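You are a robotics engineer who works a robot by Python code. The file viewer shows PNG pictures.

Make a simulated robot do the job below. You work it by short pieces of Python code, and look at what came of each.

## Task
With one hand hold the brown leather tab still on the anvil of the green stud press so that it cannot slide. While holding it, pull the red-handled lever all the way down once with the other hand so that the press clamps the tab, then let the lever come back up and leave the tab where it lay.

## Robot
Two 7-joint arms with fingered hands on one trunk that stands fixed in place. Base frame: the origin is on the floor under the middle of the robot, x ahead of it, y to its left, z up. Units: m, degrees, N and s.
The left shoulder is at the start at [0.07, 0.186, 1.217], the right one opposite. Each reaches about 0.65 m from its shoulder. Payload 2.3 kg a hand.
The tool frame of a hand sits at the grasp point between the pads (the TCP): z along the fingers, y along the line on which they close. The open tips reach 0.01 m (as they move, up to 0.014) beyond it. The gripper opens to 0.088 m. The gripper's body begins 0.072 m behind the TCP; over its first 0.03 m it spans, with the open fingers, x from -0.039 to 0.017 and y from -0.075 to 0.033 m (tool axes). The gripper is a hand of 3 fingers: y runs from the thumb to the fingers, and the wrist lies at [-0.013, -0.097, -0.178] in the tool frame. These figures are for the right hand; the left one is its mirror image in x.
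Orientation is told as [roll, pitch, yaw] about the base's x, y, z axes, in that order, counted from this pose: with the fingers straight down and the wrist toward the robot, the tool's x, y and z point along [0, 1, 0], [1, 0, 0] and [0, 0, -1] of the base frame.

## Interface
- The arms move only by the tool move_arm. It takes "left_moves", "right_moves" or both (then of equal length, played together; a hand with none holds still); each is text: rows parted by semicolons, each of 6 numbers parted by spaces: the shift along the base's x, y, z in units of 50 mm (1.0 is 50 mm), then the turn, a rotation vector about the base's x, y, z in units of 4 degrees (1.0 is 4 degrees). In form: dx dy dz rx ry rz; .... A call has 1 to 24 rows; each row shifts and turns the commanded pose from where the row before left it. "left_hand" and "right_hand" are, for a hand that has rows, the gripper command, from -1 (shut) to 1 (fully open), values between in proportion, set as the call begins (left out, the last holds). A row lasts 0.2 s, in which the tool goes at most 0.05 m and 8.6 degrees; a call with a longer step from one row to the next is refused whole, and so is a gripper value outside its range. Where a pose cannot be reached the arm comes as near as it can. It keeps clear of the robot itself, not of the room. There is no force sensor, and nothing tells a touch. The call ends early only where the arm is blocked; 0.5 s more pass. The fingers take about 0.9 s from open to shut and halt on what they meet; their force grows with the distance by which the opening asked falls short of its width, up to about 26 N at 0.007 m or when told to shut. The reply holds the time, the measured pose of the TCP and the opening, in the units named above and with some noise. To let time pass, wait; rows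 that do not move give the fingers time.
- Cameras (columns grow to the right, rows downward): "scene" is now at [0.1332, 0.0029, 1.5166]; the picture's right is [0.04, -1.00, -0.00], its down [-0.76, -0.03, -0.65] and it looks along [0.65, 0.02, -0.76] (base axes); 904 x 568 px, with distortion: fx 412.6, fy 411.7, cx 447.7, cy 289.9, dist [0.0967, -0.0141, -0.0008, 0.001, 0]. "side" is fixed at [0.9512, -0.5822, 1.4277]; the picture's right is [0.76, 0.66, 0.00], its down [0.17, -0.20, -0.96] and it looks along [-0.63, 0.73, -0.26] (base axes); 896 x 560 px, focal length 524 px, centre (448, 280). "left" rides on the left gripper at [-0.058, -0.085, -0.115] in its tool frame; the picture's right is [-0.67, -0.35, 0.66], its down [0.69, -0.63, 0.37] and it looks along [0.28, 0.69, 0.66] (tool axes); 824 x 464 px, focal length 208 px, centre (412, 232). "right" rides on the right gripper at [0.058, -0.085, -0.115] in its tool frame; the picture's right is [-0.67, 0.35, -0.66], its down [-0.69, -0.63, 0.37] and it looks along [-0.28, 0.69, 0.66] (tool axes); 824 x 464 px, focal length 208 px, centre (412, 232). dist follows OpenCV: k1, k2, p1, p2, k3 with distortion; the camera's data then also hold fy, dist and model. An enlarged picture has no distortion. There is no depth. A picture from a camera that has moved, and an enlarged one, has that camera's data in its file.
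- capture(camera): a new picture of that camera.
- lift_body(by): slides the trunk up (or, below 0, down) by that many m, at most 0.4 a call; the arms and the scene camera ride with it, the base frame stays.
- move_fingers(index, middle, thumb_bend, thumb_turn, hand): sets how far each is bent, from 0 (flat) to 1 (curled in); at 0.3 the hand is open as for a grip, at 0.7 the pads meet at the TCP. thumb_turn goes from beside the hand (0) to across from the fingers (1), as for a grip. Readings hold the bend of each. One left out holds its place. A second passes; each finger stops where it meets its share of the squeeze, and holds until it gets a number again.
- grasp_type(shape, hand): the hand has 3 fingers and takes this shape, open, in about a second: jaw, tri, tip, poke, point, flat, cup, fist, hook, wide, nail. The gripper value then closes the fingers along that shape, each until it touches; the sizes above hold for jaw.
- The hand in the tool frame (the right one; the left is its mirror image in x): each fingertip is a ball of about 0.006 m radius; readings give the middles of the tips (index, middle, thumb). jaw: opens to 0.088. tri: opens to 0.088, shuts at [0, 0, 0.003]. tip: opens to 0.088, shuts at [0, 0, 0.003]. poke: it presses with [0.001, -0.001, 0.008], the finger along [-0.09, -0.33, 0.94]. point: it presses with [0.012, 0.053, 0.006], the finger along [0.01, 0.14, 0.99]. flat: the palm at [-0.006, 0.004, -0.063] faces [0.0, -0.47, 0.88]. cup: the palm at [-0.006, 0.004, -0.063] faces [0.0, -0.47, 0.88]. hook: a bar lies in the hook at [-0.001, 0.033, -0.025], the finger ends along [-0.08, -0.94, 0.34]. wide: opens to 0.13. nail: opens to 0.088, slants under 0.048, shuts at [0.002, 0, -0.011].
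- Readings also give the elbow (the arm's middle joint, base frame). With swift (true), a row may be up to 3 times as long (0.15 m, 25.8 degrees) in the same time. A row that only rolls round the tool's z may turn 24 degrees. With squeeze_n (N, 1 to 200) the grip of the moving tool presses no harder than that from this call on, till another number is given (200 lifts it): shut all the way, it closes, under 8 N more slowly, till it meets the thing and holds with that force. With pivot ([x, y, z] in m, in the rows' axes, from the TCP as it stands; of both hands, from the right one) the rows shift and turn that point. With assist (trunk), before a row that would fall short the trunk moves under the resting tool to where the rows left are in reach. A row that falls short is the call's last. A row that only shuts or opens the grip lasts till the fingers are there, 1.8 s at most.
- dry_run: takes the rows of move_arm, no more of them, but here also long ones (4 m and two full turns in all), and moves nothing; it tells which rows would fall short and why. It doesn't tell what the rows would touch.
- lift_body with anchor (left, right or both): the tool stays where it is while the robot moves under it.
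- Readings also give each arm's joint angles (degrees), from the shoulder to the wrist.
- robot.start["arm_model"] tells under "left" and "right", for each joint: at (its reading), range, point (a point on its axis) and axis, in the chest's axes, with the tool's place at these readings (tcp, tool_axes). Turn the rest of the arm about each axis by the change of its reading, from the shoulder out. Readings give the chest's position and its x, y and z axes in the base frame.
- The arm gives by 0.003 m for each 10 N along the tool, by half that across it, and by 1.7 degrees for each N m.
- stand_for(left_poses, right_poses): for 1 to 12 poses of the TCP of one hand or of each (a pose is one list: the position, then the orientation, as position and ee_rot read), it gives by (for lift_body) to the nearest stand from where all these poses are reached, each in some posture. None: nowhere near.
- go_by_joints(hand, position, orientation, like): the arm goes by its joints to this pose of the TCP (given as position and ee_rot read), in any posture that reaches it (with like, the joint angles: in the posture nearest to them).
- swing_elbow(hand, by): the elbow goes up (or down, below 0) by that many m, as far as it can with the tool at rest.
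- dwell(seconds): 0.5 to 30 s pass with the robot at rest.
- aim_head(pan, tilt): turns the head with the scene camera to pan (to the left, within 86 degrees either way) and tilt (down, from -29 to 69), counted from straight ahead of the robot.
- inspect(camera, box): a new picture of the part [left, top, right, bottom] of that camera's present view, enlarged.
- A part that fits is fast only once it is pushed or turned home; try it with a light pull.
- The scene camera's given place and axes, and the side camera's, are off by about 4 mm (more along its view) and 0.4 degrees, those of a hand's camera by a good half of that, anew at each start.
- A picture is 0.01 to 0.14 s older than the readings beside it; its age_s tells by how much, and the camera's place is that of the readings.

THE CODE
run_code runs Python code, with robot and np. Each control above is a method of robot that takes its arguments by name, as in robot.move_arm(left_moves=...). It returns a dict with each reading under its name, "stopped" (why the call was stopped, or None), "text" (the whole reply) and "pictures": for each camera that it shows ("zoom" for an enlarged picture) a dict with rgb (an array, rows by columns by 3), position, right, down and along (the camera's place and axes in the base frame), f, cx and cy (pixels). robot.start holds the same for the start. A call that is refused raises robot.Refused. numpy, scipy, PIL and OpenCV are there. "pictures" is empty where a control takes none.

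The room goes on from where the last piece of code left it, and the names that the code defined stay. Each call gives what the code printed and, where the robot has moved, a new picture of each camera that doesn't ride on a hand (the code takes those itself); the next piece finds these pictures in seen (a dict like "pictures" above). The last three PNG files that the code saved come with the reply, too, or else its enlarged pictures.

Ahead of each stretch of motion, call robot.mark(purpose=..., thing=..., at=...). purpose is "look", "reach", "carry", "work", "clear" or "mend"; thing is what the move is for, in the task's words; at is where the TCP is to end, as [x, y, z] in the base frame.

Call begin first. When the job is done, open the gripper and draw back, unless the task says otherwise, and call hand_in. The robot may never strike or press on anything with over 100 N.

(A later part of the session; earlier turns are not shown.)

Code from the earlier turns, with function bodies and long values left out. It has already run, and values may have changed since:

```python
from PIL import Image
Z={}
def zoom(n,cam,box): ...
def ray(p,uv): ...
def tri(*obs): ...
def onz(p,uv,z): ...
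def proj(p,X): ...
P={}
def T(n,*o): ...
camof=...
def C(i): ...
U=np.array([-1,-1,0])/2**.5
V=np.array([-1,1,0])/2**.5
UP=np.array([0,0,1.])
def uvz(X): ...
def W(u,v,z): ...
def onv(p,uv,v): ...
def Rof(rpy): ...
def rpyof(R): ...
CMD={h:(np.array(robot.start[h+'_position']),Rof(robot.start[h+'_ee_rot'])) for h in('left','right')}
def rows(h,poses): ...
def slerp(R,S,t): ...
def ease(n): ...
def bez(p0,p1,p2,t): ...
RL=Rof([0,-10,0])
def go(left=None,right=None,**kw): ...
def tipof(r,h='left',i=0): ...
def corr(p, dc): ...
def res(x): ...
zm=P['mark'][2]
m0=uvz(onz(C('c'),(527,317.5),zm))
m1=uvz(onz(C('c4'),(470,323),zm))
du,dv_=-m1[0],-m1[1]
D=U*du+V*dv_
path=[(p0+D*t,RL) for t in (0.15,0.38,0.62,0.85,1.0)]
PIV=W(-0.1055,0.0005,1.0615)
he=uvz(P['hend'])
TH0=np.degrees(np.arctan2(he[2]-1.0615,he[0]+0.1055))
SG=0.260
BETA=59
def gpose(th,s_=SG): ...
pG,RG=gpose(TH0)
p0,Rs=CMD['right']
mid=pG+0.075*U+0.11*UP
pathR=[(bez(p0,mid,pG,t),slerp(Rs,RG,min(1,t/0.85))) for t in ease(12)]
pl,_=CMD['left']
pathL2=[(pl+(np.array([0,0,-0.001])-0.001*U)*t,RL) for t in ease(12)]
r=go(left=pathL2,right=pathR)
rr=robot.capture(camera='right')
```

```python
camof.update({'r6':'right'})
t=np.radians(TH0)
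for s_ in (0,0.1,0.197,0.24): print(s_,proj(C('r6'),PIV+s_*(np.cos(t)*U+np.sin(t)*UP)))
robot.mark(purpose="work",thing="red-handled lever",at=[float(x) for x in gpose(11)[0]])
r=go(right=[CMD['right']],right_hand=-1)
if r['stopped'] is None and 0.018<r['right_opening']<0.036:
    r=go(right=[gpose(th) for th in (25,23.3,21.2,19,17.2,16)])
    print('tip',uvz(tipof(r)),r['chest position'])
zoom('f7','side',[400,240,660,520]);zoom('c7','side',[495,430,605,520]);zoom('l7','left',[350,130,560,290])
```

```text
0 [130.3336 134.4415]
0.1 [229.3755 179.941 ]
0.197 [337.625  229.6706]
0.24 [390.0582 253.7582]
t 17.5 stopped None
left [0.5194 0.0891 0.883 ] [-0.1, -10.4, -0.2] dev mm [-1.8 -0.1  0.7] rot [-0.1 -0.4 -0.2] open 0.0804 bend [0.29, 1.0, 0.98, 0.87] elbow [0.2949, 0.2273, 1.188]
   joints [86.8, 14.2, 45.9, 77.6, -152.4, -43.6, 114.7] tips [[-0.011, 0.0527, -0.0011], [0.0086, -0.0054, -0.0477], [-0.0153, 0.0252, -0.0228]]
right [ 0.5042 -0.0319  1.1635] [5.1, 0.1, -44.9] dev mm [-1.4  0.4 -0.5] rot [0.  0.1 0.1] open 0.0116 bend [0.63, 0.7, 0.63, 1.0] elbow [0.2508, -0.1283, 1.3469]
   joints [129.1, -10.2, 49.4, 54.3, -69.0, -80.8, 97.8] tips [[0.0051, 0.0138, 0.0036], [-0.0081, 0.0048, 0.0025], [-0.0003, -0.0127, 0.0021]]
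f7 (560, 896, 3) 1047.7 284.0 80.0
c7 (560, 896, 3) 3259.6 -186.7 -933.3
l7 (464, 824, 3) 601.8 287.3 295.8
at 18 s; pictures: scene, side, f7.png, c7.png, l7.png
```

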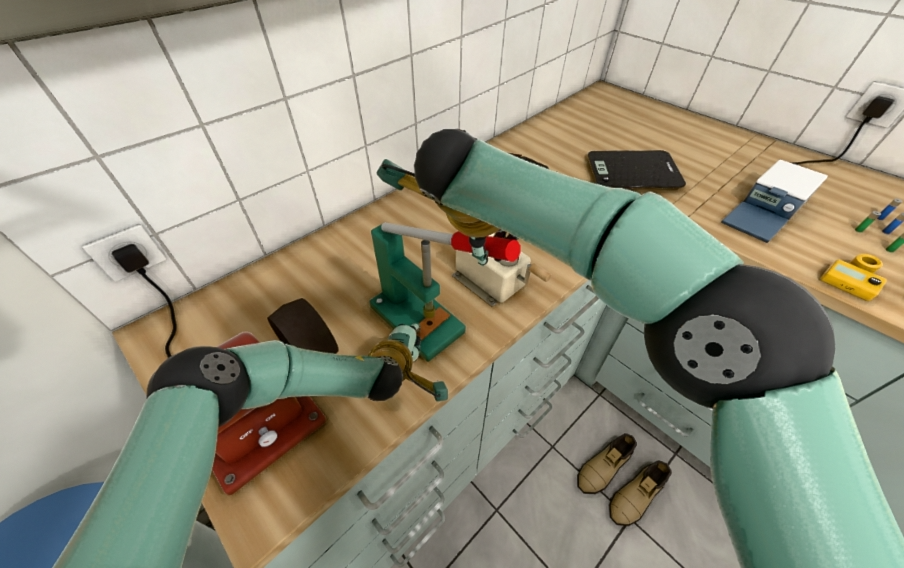

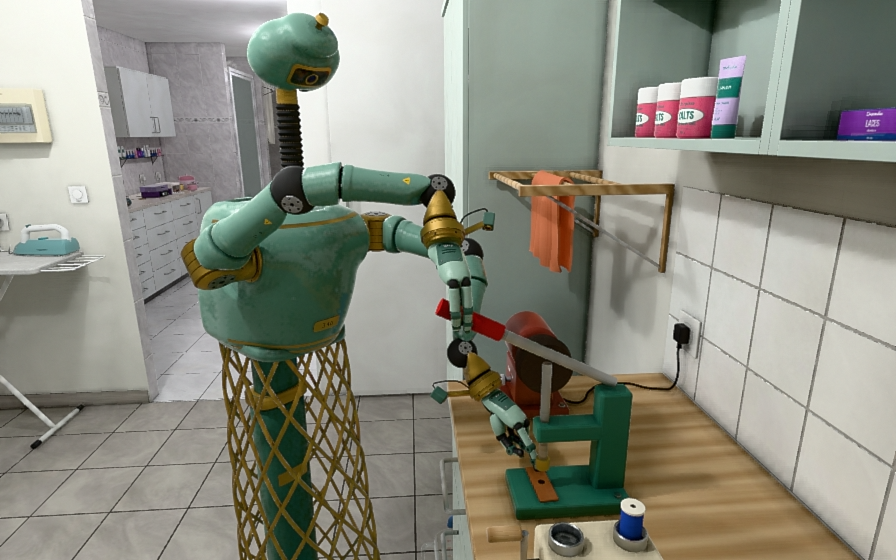

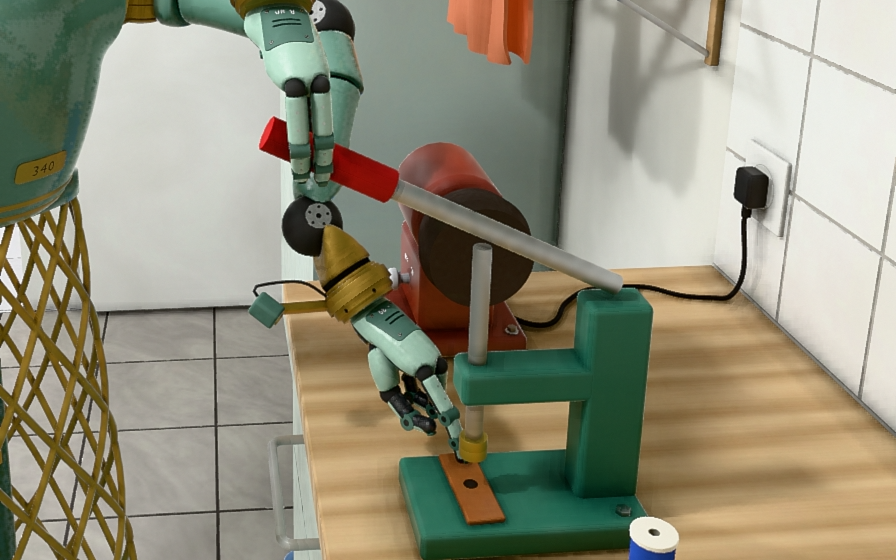

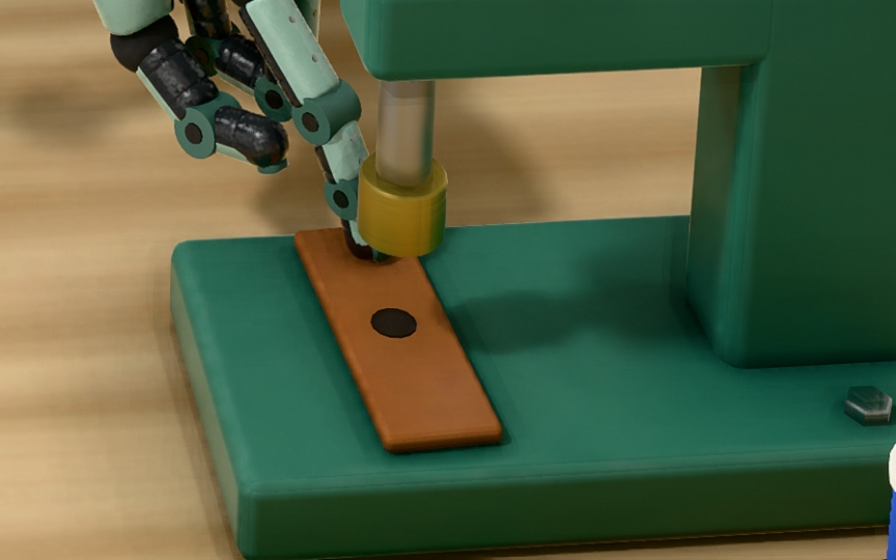

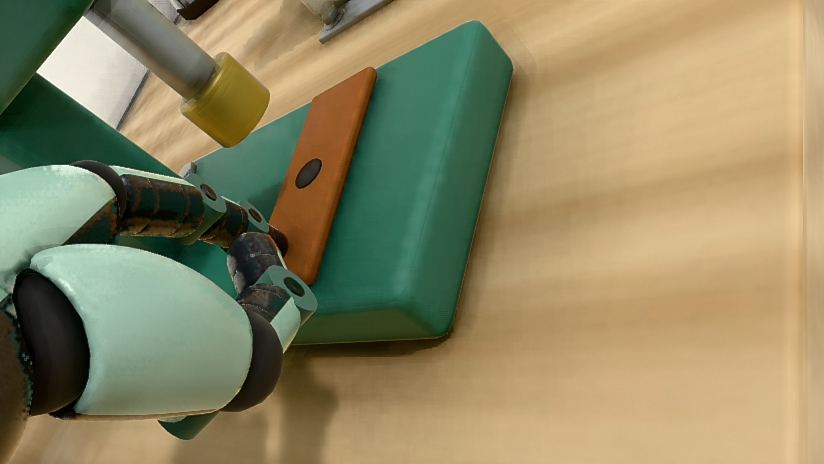

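```python
camof.update({k:'side' for k in('f6','f7','f8','f9','f10','c8','c9','c10')})
r=go(right=[gpose(th) for th in (25,23.3,21.2,19,17,15.5)])
print('tip',uvz(tipof(r)),r['chest position'])
zoom('f8','side',[400,240,660,520]);zoom('c8','side',[495,430,605,520])
zoom('r8','right',[220,140,540,380])
def lever_angle(p):
    im=p['rgb'].astype(int);m=(im[...,0]>120)&(im[...,1]<45)&(im[...,2]<55)&(im[...,0]>4*im[...,1])
    best=[]
    for th in np.arange(-25,30,0.1):
        t=np.radians(th);a_=np.cos(t)*U+np.sin(t)*UP;n_=-np.sin(t)*U+np.cos(t)*UP;sc=0
        for s_ in np.r_[0.203:0.225:0.004,0.284:0.293:0.004]:
            for o_,wt in ((-0.0165,-1),(-0.015,-1),(-0.012,1),(-0.010,1),(0.010,1),(0.012,1),(0.015,-1),(0.0165,-1)):
                x,y=np.round(proj(p,PIV+s_*a_+o_*n_)).astype(int)
                if 0<=y<m.shape[0] and 0<=x<m.shape[1]: sc+=wt*m[y,x]
        best.append((sc,th))
    b_=np.array(best);return b_[b_[:,0]>=b_[:,0].max()-1][:,1].mean(),b_[:,0].max()
print(lever_angle(C('f7')),lever_angle(C('f8')))
```

```text
t 19.2 stopped None
left [0.5199 0.0906 0.8825] [0.0, -10.3, 0.0] dev mm [-1.3  1.4  0.2] rot [ 0.  -0.3  0. ] open 0.0804 bend [0.3, 1.0, 0.98, 0.87] elbow [0.2958, 0.2251, 1.1876]
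   joints [86.8, 14.1, 45.9, 77.5, -152.2, -43.5, 114.6] tips [[-0.0113, 0.052, -0.0013], [0.0086, -0.0054, -0.0477], [-0.0153, 0.0252, -0.0228]]
right [ 0.4934 -0.0427  1.1226] [15.7, 0.0, -45.0] dev mm [-1.9 -0.1  1.7] rot [ 0.1 -0.1 -0. ] open 0.0035 bend [0.71, 0.74, 0.7, 1.0] elbow [0.2456, -0.1654, 1.3641]
   joints [134.0, -0.2, 46.5, 84.4, -79.7, -63.5, 123.6] tips [[0.008, 0.0059, 0.0025], [-0.0065, -0.0032, 0.0004], [0.0022, 0.0029, -0.0017]]
tip [0.0006 0.0333 0.8931] [0.0052, 0.0004, 1.217]
f8 (560, 896, 3) 1047.7 284.0 80.0
c8 (560, 896, 3) 3259.6 -186.7 -933.3
r8 (464, 824, 3) 401.2 473.9 177.9
(np.float64(25.712500000000723), np.float64(18.0)) (np.float64(21.980000000000665), np.float64(19.0))
at 19 s; pictures: scene, side, f8.png, c8.png, r8.png
```

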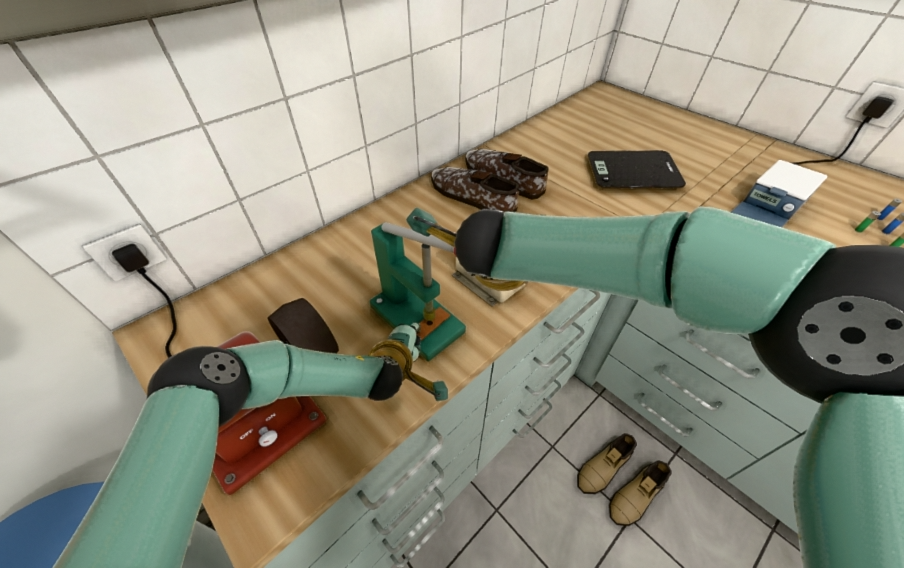

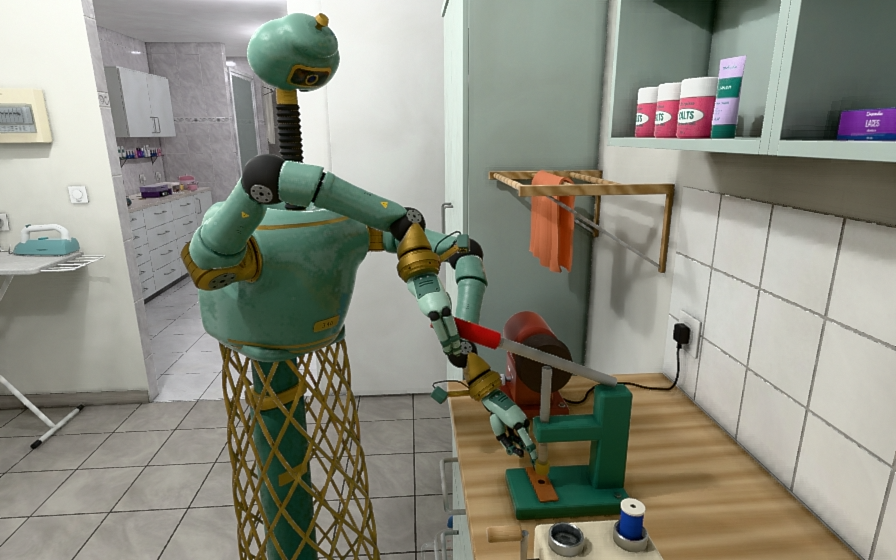

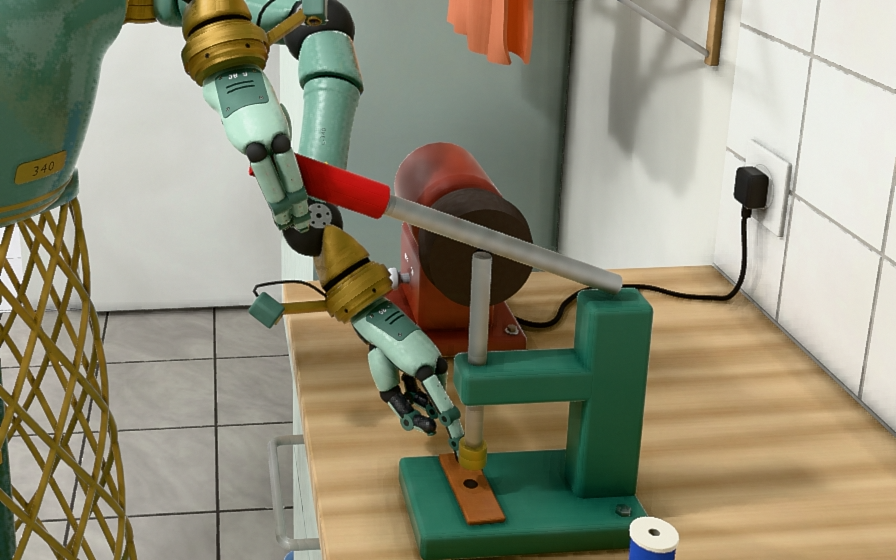

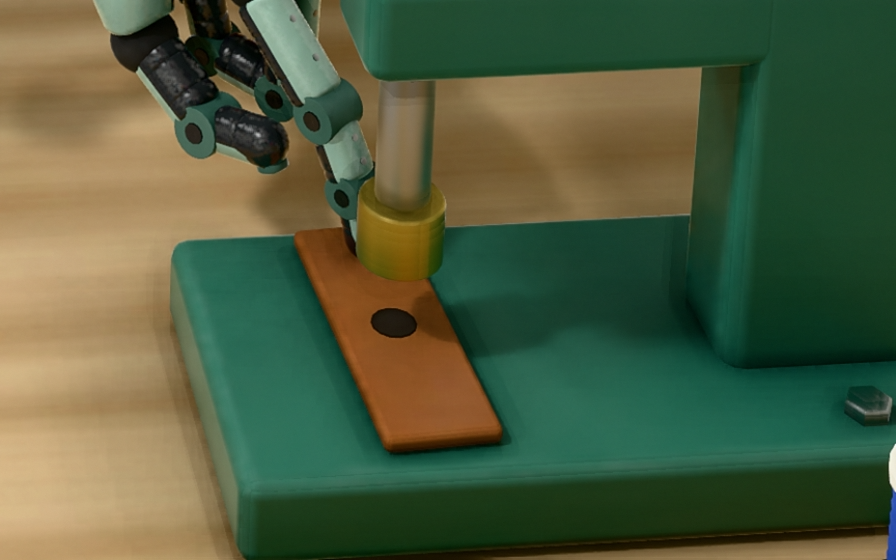

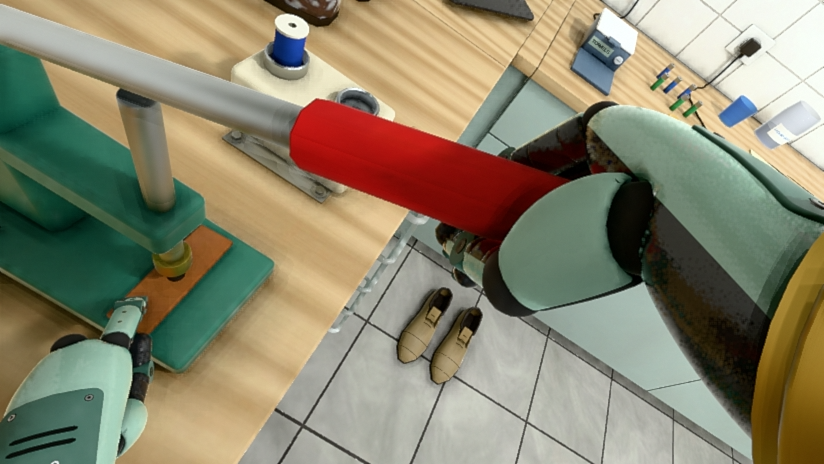

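```python
robot.mark(purpose="work",thing="red-handled lever",at=[float(x) for x in gpose(4.5)[0]])
r=go(right=[gpose(th) for th in (14.3,12.4,10.3,8.3,6.7,5.5,4.7)])
print('tip',uvz(tipof(r)),r['chest position'])
zoom('f9','side',[400,240,660,520]);zoom('c9','side',[495,430,605,520])
zoom('l9','left',[350,130,560,290])
print(lever_angle(C('f9')))
```

```text
t 21.1 stopped None
left [0.5198 0.0903 0.8828] [0.0, -10.3, 0.0] dev mm [-1.4  1.1  0.5] rot [ 0.  -0.3  0. ] open 0.0804 bend [0.29, 1.0, 0.98, 0.87] elbow [0.2936, 0.2268, 1.1925]
   joints [86.8, 14.2, 45.9, 77.6, -152.2, -43.6, 114.7] tips [[-0.0107, 0.0521, 0.0], [0.0086, -0.0054, -0.0477], [-0.0153, 0.0252, -0.0228]]
right [ 0.488  -0.0479  1.0741] [26.3, 0.4, -44.9] dev mm [-2.5 -0.5  0.3] rot [0.3 0.3 0.1] open 0.0035 bend [0.71, 0.74, 0.71, 1.0] elbow [0.2486, -0.1776, 1.3606]
   joints [133.7, 1.2, 38.3, 101.4, -99.7, -49.2, 153.7] tips [[0.008, 0.0059, 0.0025], [-0.0065, -0.0032, 0.0004], [0.0022, 0.0029, -0.0017]]
tip [0.0002 0.0333 0.8921] [0.0052, -0.0004, 1.217]
f9 (560, 896, 3) 1047.7 284.0 80.0
c9 (560, 896, 3) 3259.6 -186.7 -933.3
l9 (464, 824, 3) 601.8 287.3 295.8
(np.float64(11.55000000000052), np.float64(24.0))
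at 21 s; pictures: scene, side, f9.png, c9.png, l9.png
```

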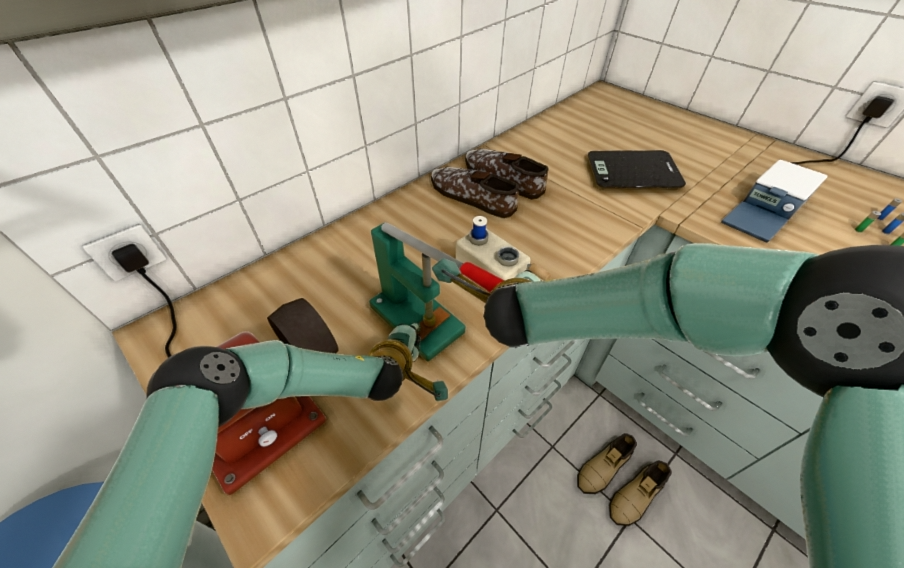

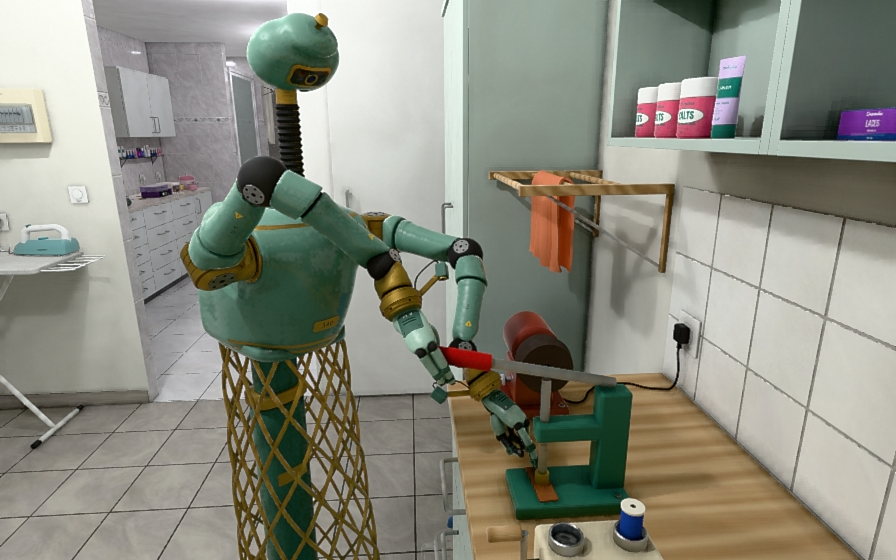

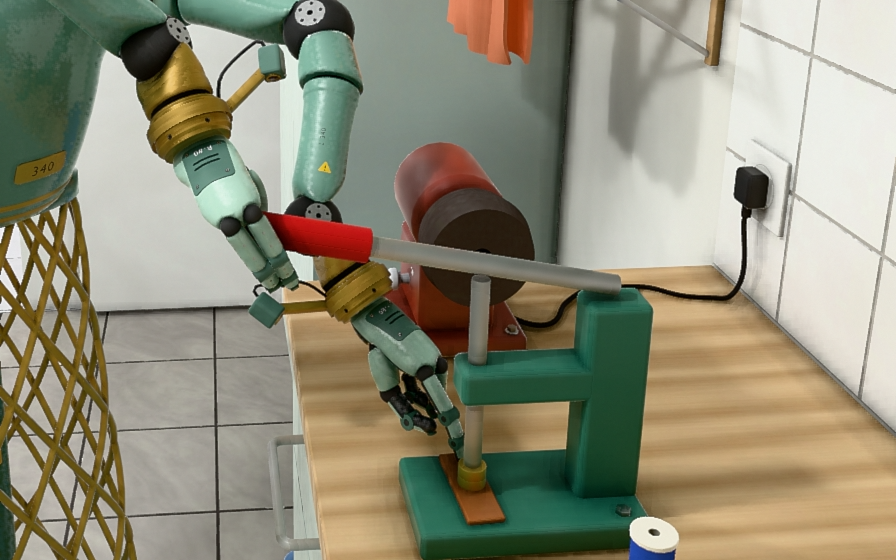

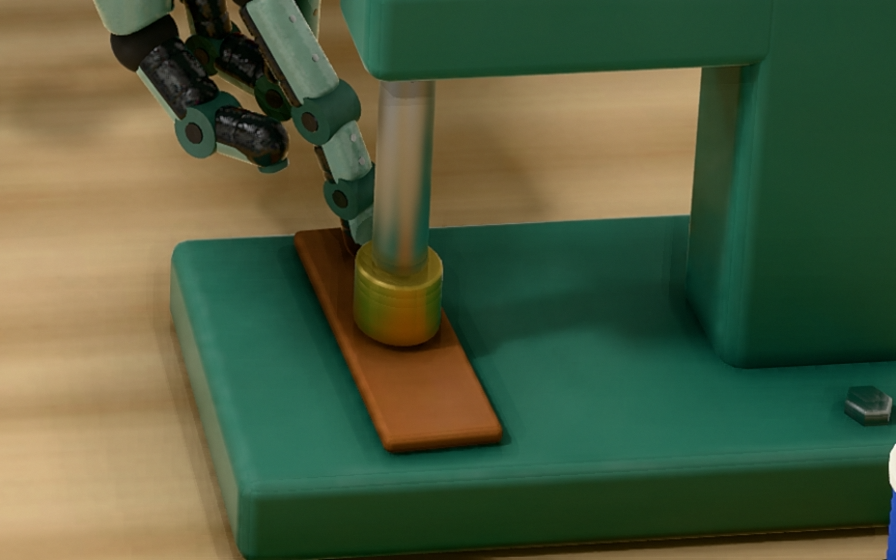

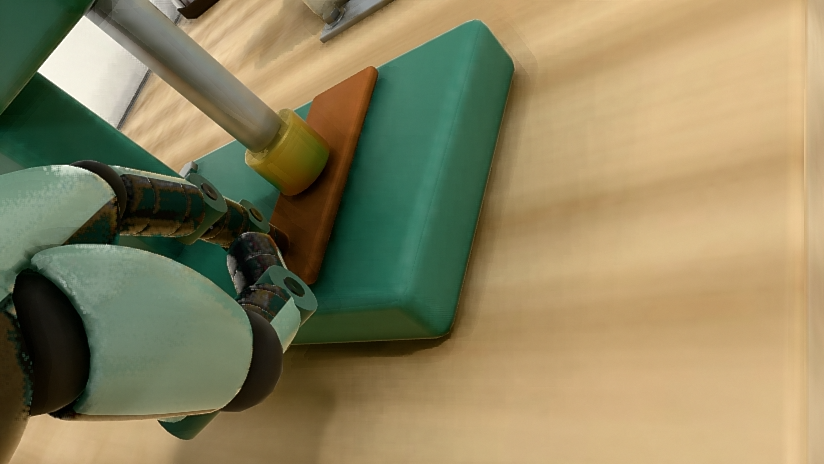

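```python
pl,_=CMD['left']
robot.mark(purpose="work",thing="red-handled lever",at=[float(x) for x in gpose(3.3)[0]])
r=go(left=[(pl+np.array([0,0,-0.0012])*t,RL) for t in (0.6,1,1)],right=[gpose(th) for th in (4.3,3.8,3.4)])
print('tip',uvz(tipof(r)),r['chest position'])
zoom('f10','side',[400,240,660,520]);zoom('c10','side',[495,430,605,520])
zoom('l10','left',[350,130,560,290])
print(lever_angle(C('f10')))
def die_edge(p):
    im=p['rgb'].astype(float)[225:380,392:404].mean(1);y=(im[:,1]/(im[:,0]+1));return np.round(y[::2],2)
def ram_top(p):
    im=p['rgb'].astype(float)[235:300,476:486].mean((1,2));return np.round(im)
print(ram_top(Z['f9'])[30:55]);print(ram_top(Z['f10'])[30:55])
```

```text
t 22.2 stopped None
left [0.5203 0.09   0.8843] [-0.1, -10.5, 0.0] dev mm [-0.9  0.8  3.2] rot [-0.1 -0.5 -0. ] open 0.0 bend [0.29, 1.0, 0.98, 0.87] elbow [0.2943, 0.2264, 1.1862]
   joints [86.5, 14.1, 45.9, 77.2, -152.6, -43.5, 114.8] tips [[-0.0116, 0.0534, 0.0], [0.0086, -0.0054, -0.0477], [-0.0153, 0.0252, -0.0228]]
right [ 0.487  -0.0501  1.0697] [27.5, 0.2, -44.9] dev mm [-3.3 -2.5  1.6] rot [0.1 0.2 0.1] open 0.003 bend [0.71, 0.74, 0.71, 1.0] elbow [0.253, -0.1788, 1.3595]
   joints [132.3, 1.9, 38.4, 102.6, -103.9, -49.5, 157.4] tips [[0.008, 0.0059, 0.0025], [-0.0065, -0.0032, 0.0004], [0.0022, 0.0029, -0.0017]]
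tip [-0.0002  0.0313  0.8941] [0.0054, -0.0001, 1.2176]
f10 (560, 896, 3) 1047.7 284.0 80.0
c10 (560, 896, 3) 3259.6 -186.7 -933.3
l10 (464, 824, 3) 601.8 287.3 295.8
(np.float64(10.700000000000507), np.float64(21.0))
[127. 127. 125. 123. 119. 113. 107. 105.  94.  67.  80.  76.  70.  67.
  65.  65.  68. 102. 118. 116. 114. 114. 114. 114. 114.]
[122. 124. 126. 127. 127. 125. 122. 116. 111. 109. 102.  71.  75.  75.
  67.  61.  60.  60.  63. 102. 121. 118. 116. 115. 115.]
at 22 s; pictures: scene, side, f10.png, c10.png, l10.png
```

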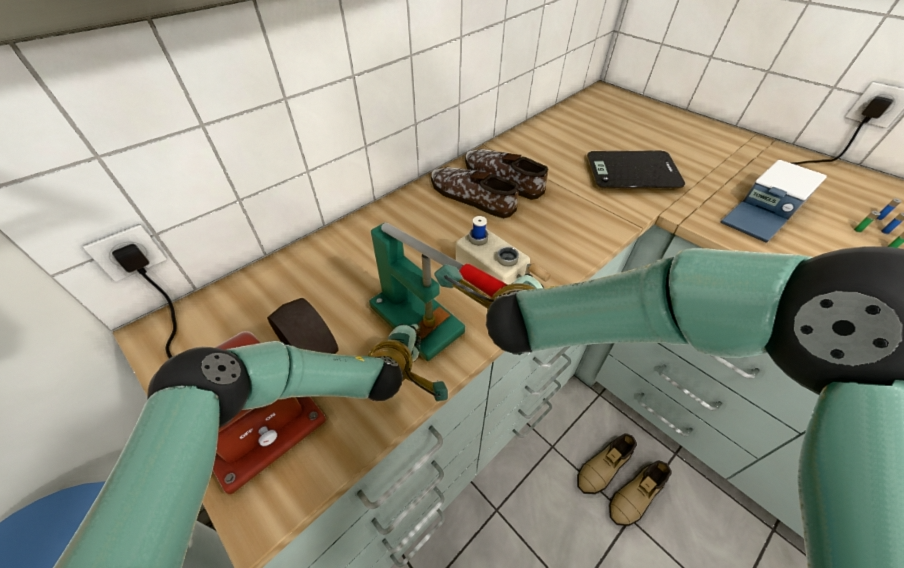

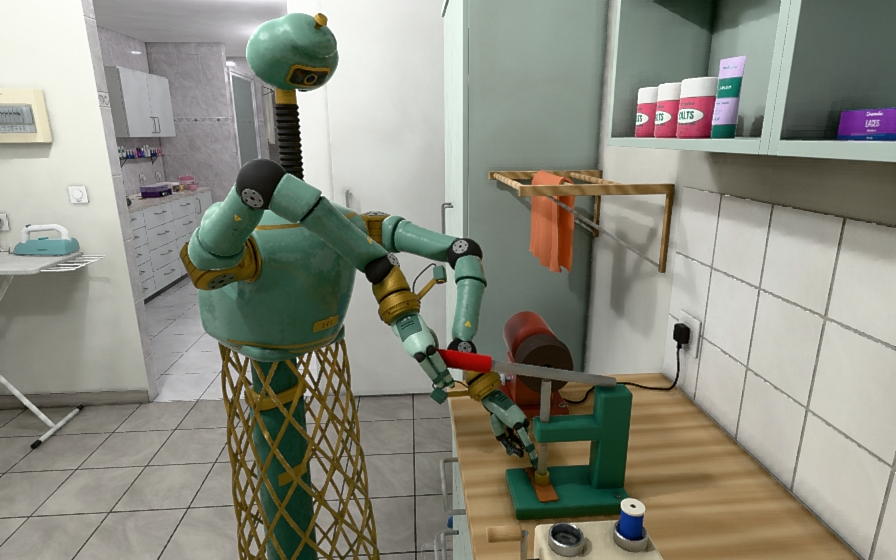

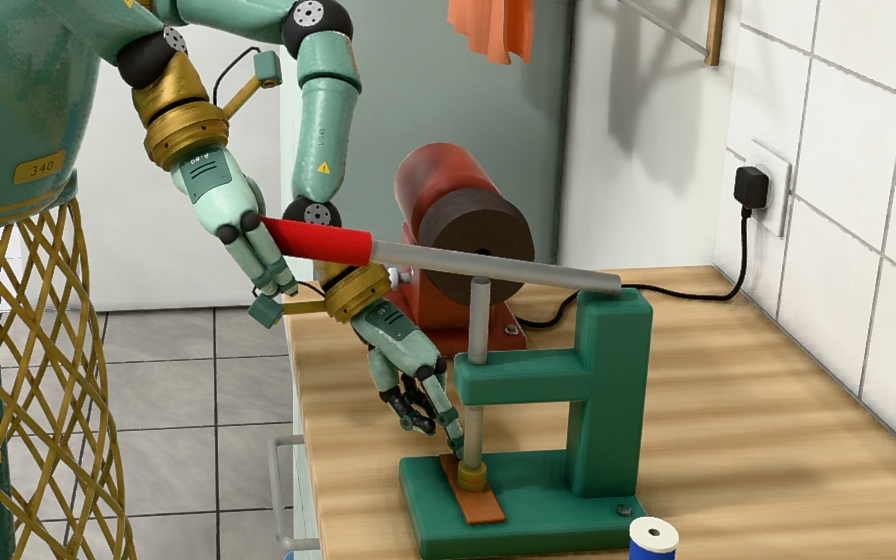

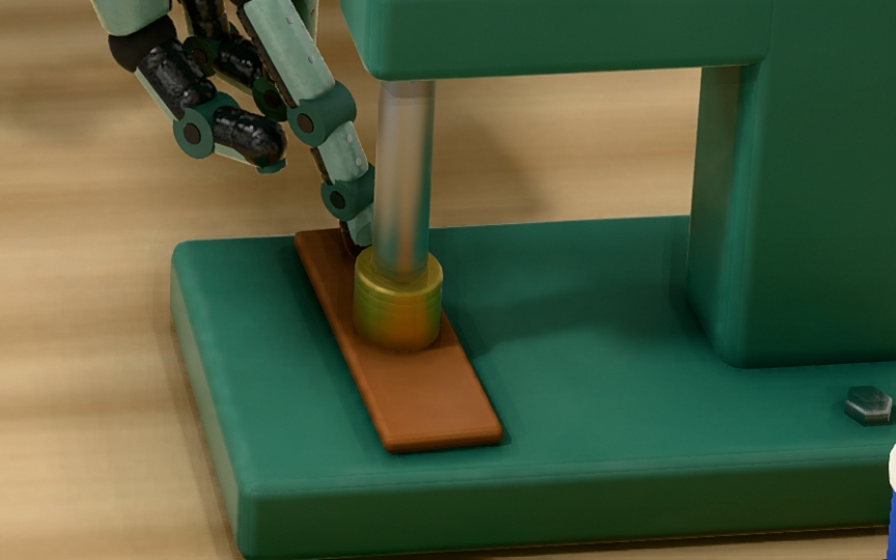

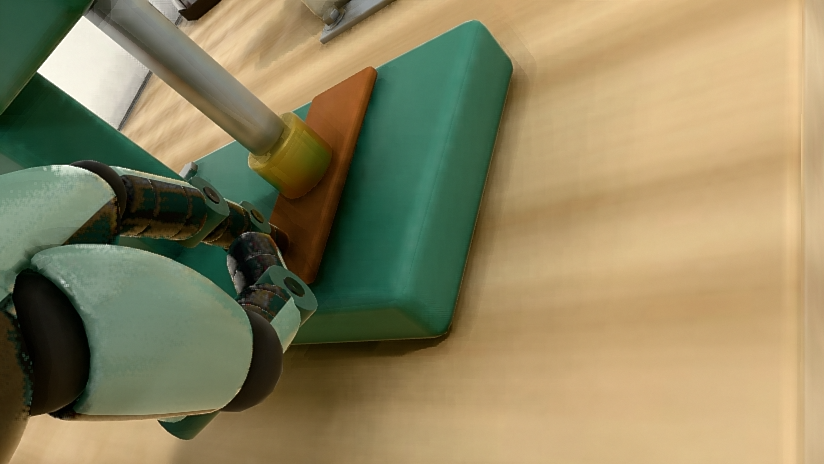

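```python
robot.mark(purpose="work",thing="red-handled lever",at=[float(x) for x in gpose(2.3)[0]])
r=go(right=[gpose(th) for th in (3.0,2.6,2.3)])
print('tip',uvz(tipof(r)),r['chest position'])
camof.update({k:'side' for k in('f11','c11','f12','c12','f13','c13')})
zoom('f11','side',[400,240,660,520]);zoom('c11','side',[495,430,605,520])
zoom('l11','left',[350,130,560,290])
print(lever_angle(C('f11')))
print(ram_top(Z['f10'])[30:55]);print(ram_top(Z['f11'])[30:55])
def die_top(p):
    im=p['rgb'].astype(float)[230:310,390:408].mean(1);y=(im[:,0]-im[:,2])/(im[:,0]+1);return np.round(y[30:70:2],2)
for k in('c9','c10','c11'):print(k,die_top(Z[k]))
```

```text
t 23.3 stopped None
left [0.5199 0.0903 0.8839] [-0.1, -10.4, 0.0] dev mm [-1.3  1.1  2.8] rot [-0.1 -0.4 -0. ] open 0.0 bend [0.29, 1.0, 0.98, 0.87] elbow [0.2958, 0.2245, 1.1881]
   joints [86.3, 13.9, 45.9, 76.7, -152.4, -43.2, 114.6] tips [[-0.0122, 0.0532, 0.0003], [0.0086, -0.0054, -0.0477], [-0.0153, 0.0252, -0.0228]]
right [ 0.4871 -0.0495  1.0676] [28.2, 0.4, -44.7] dev mm [-3.2 -1.9  4.4] rot [-0.1  0.6  0.3] open 0.0001 bend [0.72, 0.73, 0.75, 1.0] elbow [0.2515, -0.1809, 1.3567]
   joints [132.0, 2.3, 38.0, 103.0, -105.5, -48.8, 158.8] tips [[0.0051, 0.0016, 0.0021], [-0.0109, -0.0025, 0.0007], [-0.0005, 0.0028, -0.002]]
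tip [0.0004 0.0314 0.8932] [0.0029, 0.0007, 1.2184]
f11 (560, 896, 3) 1047.7 284.0 80.0
c11 (560, 896, 3) 3259.6 -186.7 -933.3
l11 (464, 824, 3) 601.8 287.3 295.8
(np.float64(10.650000000000507), np.float64(22.0))
[122. 124. 126. 127. 127. 125. 122. 116. 111. 109. 102.  71.  75.  75.
  67.  61.  60.  60.  63. 102. 121. 118. 116. 115. 115.]
[121. 123. 125. 126. 126. 124. 122. 116. 111. 109. 104.  73.  77.  78.
  71.  65.  64.  64.  65.  97. 122. 119. 117. 116. 116.]
c9 [0.6  0.64 0.66 0.7  0.74 0.76 0.79 0.83 0.89 0.88 0.84 0.82 0.81 0.74
 0.75 0.85 0.91 0.93 0.95 0.93]
c10 [0.53 0.56 0.6  0.63 0.66 0.68 0.73 0.75 0.77 0.79 0.84 0.9  0.88 0.84
 0.82 0.81 0.75 0.78 0.88 0.93]
c11 [0.53 0.56 0.6  0.63 0.66 0.68 0.73 0.74 0.77 0.79 0.83 0.89 0.88 0.83
 0.8  0.83 0.77 0.78 0.86 0.92]
at 23 s; pictures: scene, side, f11.png, c11.png, l11.png
```

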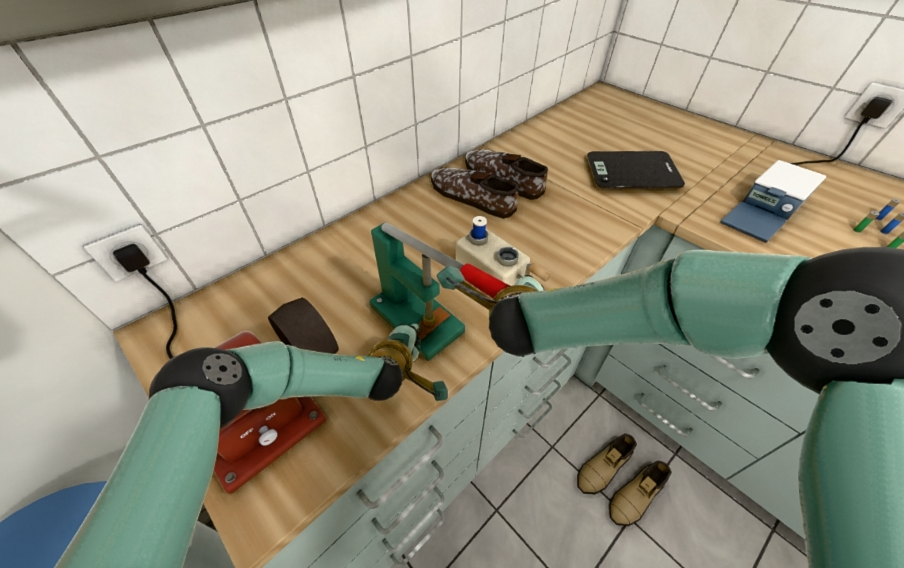

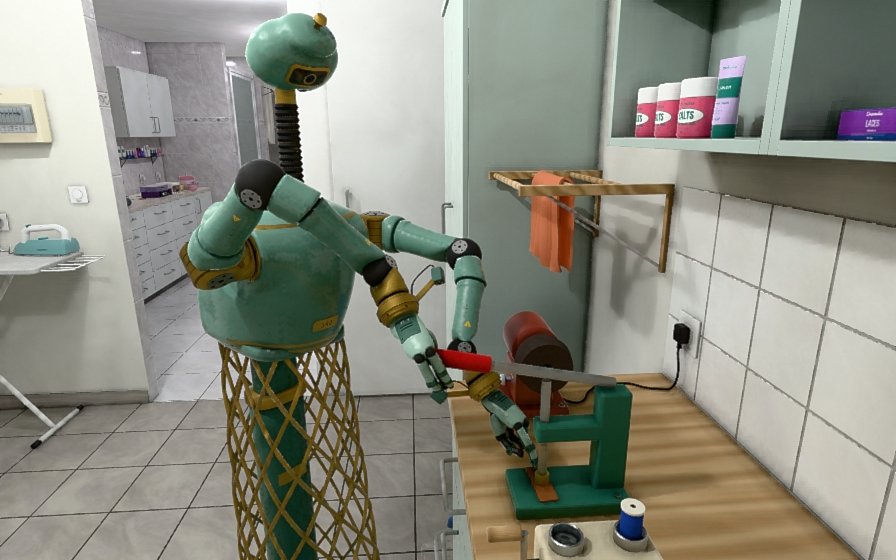

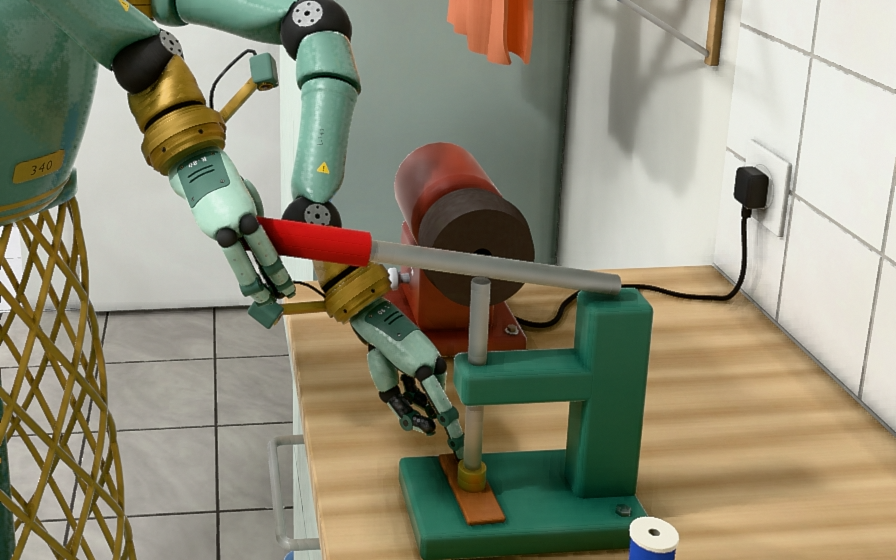

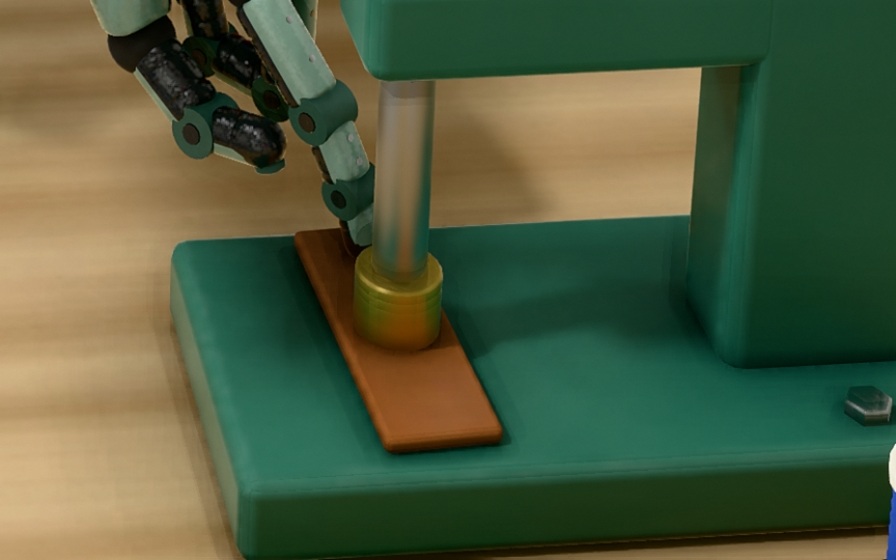

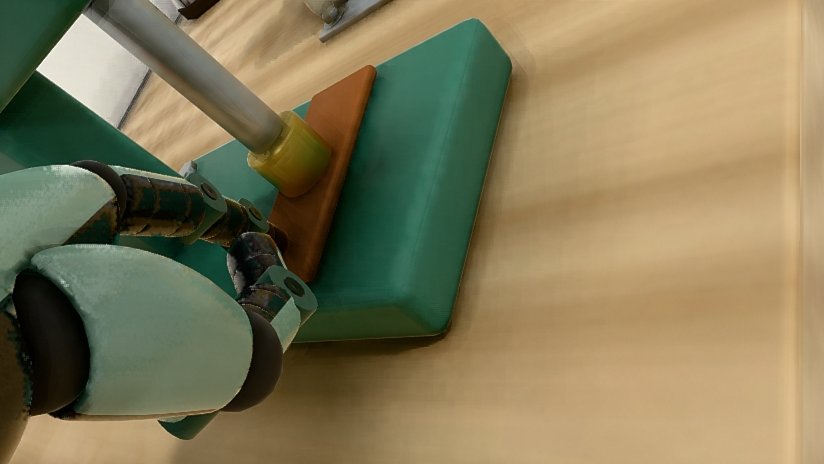

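```python
robot.mark(purpose="work",thing="red-handled lever",at=[float(x) for x in gpose(1.6)[0]])
r=go(right=[gpose(th) for th in (1.9,1.6)])
print('tip',uvz(tipof(r)),r['chest position'])
zoom('f12','side',[400,240,660,520]);zoom('c12','side',[495,430,605,520])
zoom('r12','right',[220,140,540,380])
print(lever_angle(C('f12')))
print(ram_top(Z['f11'])[30:55]);print(ram_top(Z['f12'])[30:55])
for k in('c11','c12'):print(k,die_top(Z[k]))
```

```text
t 23.9 stopped None
left [0.5199 0.0903 0.8842] [-0.1, -10.4, 0.1] dev mm [-1.3  1.1  3.1] rot [-0.1 -0.4  0.1] open 0.0 bend [0.29, 1.0, 0.98, 0.87] elbow [0.2958, 0.2245, 1.1881]
   joints [86.3, 13.9, 45.9, 76.6, -152.3, -43.2, 114.6] tips [[-0.0122, 0.0532, 0.0003], [0.0086, -0.0054, -0.0477], [-0.0153, 0.0252, -0.0228]]
right [ 0.4873 -0.0498  1.0671] [28.6, 0.0, -44.7] dev mm [-3.  -2.2  6.9] rot [-0.6  0.6  0.3] open 0.0001 bend [0.71, 0.72, 0.75, 1.0] elbow [0.2527, -0.179, 1.3563]
   joints [131.9, 2.1, 37.8, 103.3, -106.6, -48.9, 160.1] tips [[0.0051, 0.0016, 0.0021], [-0.0076, -0.0016, 0.0019], [-0.0009, 0.0042, 0.0005]]
tip [0.0003 0.0315 0.8935] [0.0026, 0.0005, 1.2185]
f12 (560, 896, 3) 1047.7 284.0 80.0
c12 (560, 896, 3) 3259.6 -186.7 -933.3
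r12 (464, 824, 3) 401.2 473.9 177.9
(np.float64(10.600000000000506), np.float64(24.0))
[121. 123. 125. 126. 126. 124. 122. 116. 111. 109. 104.  73.  77.  78.
  71.  65.  64.  64.  65.  97. 122. 119. 117. 116. 116.]
[121. 123. 125. 126. 126. 124. 121. 116. 111. 109. 105.  74.  77.  78.
  72.  65.  64.  64.  66.  97. 123. 120. 117. 116. 115.]
c11 [0.53 0.56 0.6  0.63 0.66 0.68 0.73 0.74 0.77 0.79 0.83 0.89 0.88 0.83
 0.8  0.83 0.77 0.78 0.86 0.92]
c12 [0.53 0.56 0.59 0.62 0.66 0.68 0.73 0.75 0.77 0.78 0.82 0.89 0.88 0.83
 0.8  0.81 0.75 0.76 0.86 0.92]
at 24 s; pictures: scene, side, f12.png, c12.png, r12.png
```

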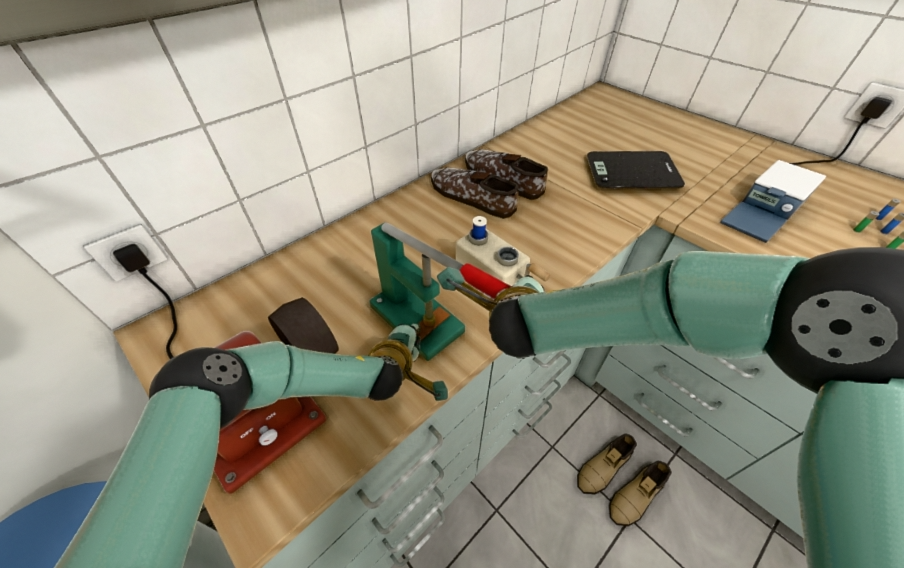

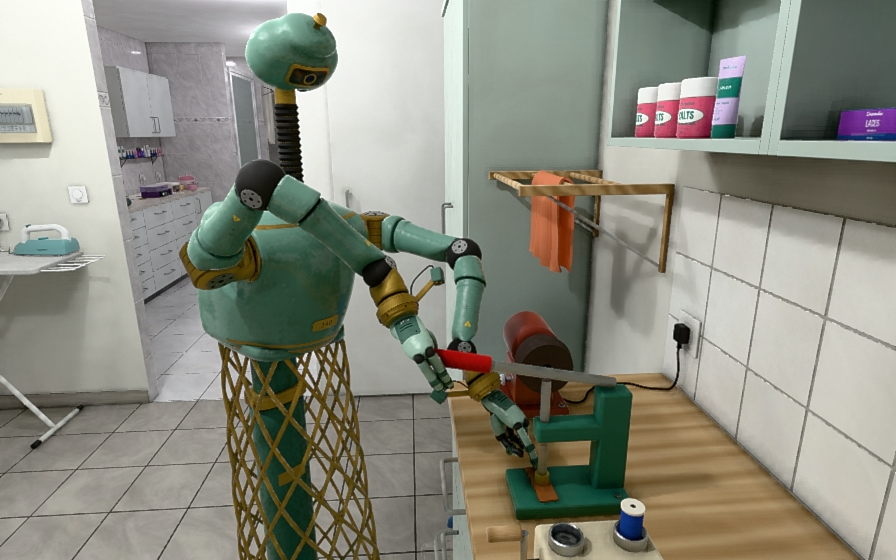

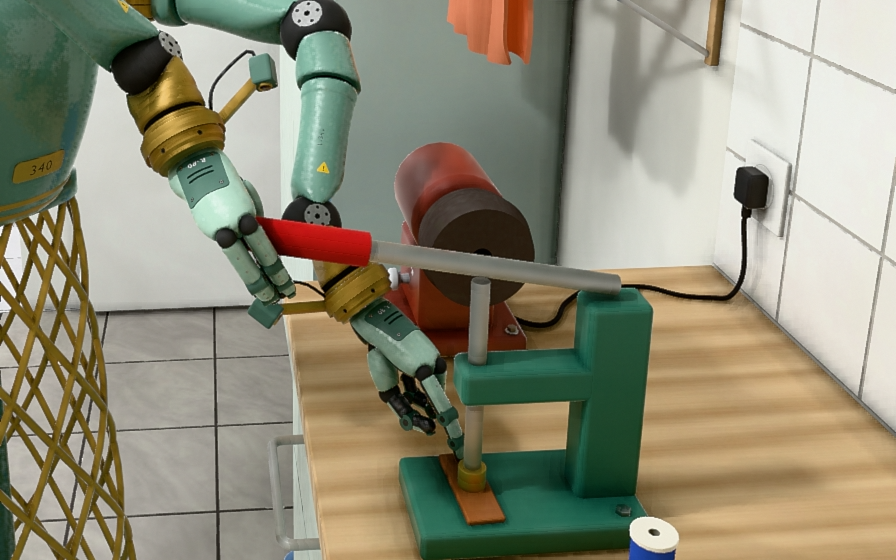

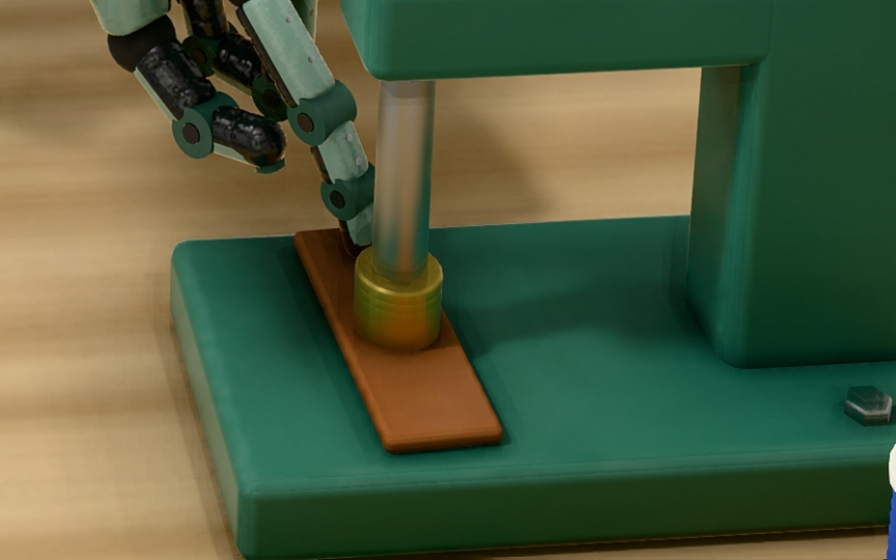

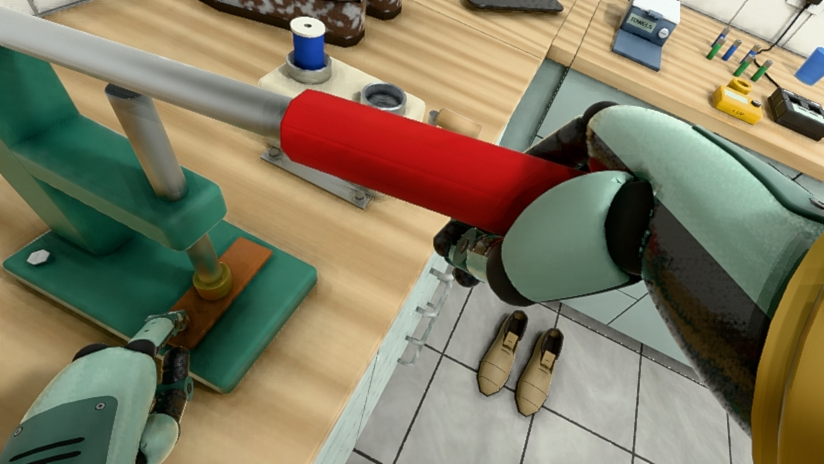

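```python
robot.mark(purpose="work",thing="red-handled lever",at=[float(x) for x in gpose(19.3)[0]])
r=go(right=[gpose(th) for th in (2.6,4.5,7,9.8,12.6,15.2,17.2,18.5,19.3)])
print('tip',uvz(tipof(r)),r['chest position'])
zoom('f13','side',[400,240,660,520]);zoom('c13','side',[495,430,605,520])
print(lever_angle(C('f13')))
```

```text
t 25.9 stopped None
left [0.5207 0.0896 0.8842] [-0.1, -10.6, 0.1] dev mm [-0.5  0.4  3.1] rot [-0.1 -0.6  0.1] open 0.0807 bend [0.29, 1.0, 0.98, 0.87] elbow [0.2958, 0.2245, 1.1881]
   joints [86.4, 13.9, 45.9, 76.8, -152.5, -43.5, 114.8] tips [[-0.0107, 0.0524, 0.0001], [0.0086, -0.0054, -0.0477], [-0.0153, 0.0252, -0.0228]]
right [ 0.4952 -0.0415  1.1377] [12.1, 0.2, -45.1] dev mm [-3.2 -2.1  0.6] rot [ 0.4 -0.1 -0.1] open 0.0001 bend [0.72, 0.73, 0.75, 1.0] elbow [0.2435, -0.1555, 1.3639]
   joints [133.6, -3.2, 46.9, 75.5, -73.5, -68.2, 114.2] tips [[0.0051, 0.0016, 0.0021], [-0.0091, -0.0027, 0.0013], [-0.0008, 0.0035, -0.0004]]
tip [-0.0002  0.0321  0.8938] [0.0036, -0.0009, 1.2171]
f13 (560, 896, 3) 1047.7 284.0 80.0
c13 (560, 896, 3) 3259.6 -186.7 -933.3
(np.float64(25.78750000000072), np.float64(19.0))
at 26 s; pictures: scene, side, f13.png, c13.png
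```

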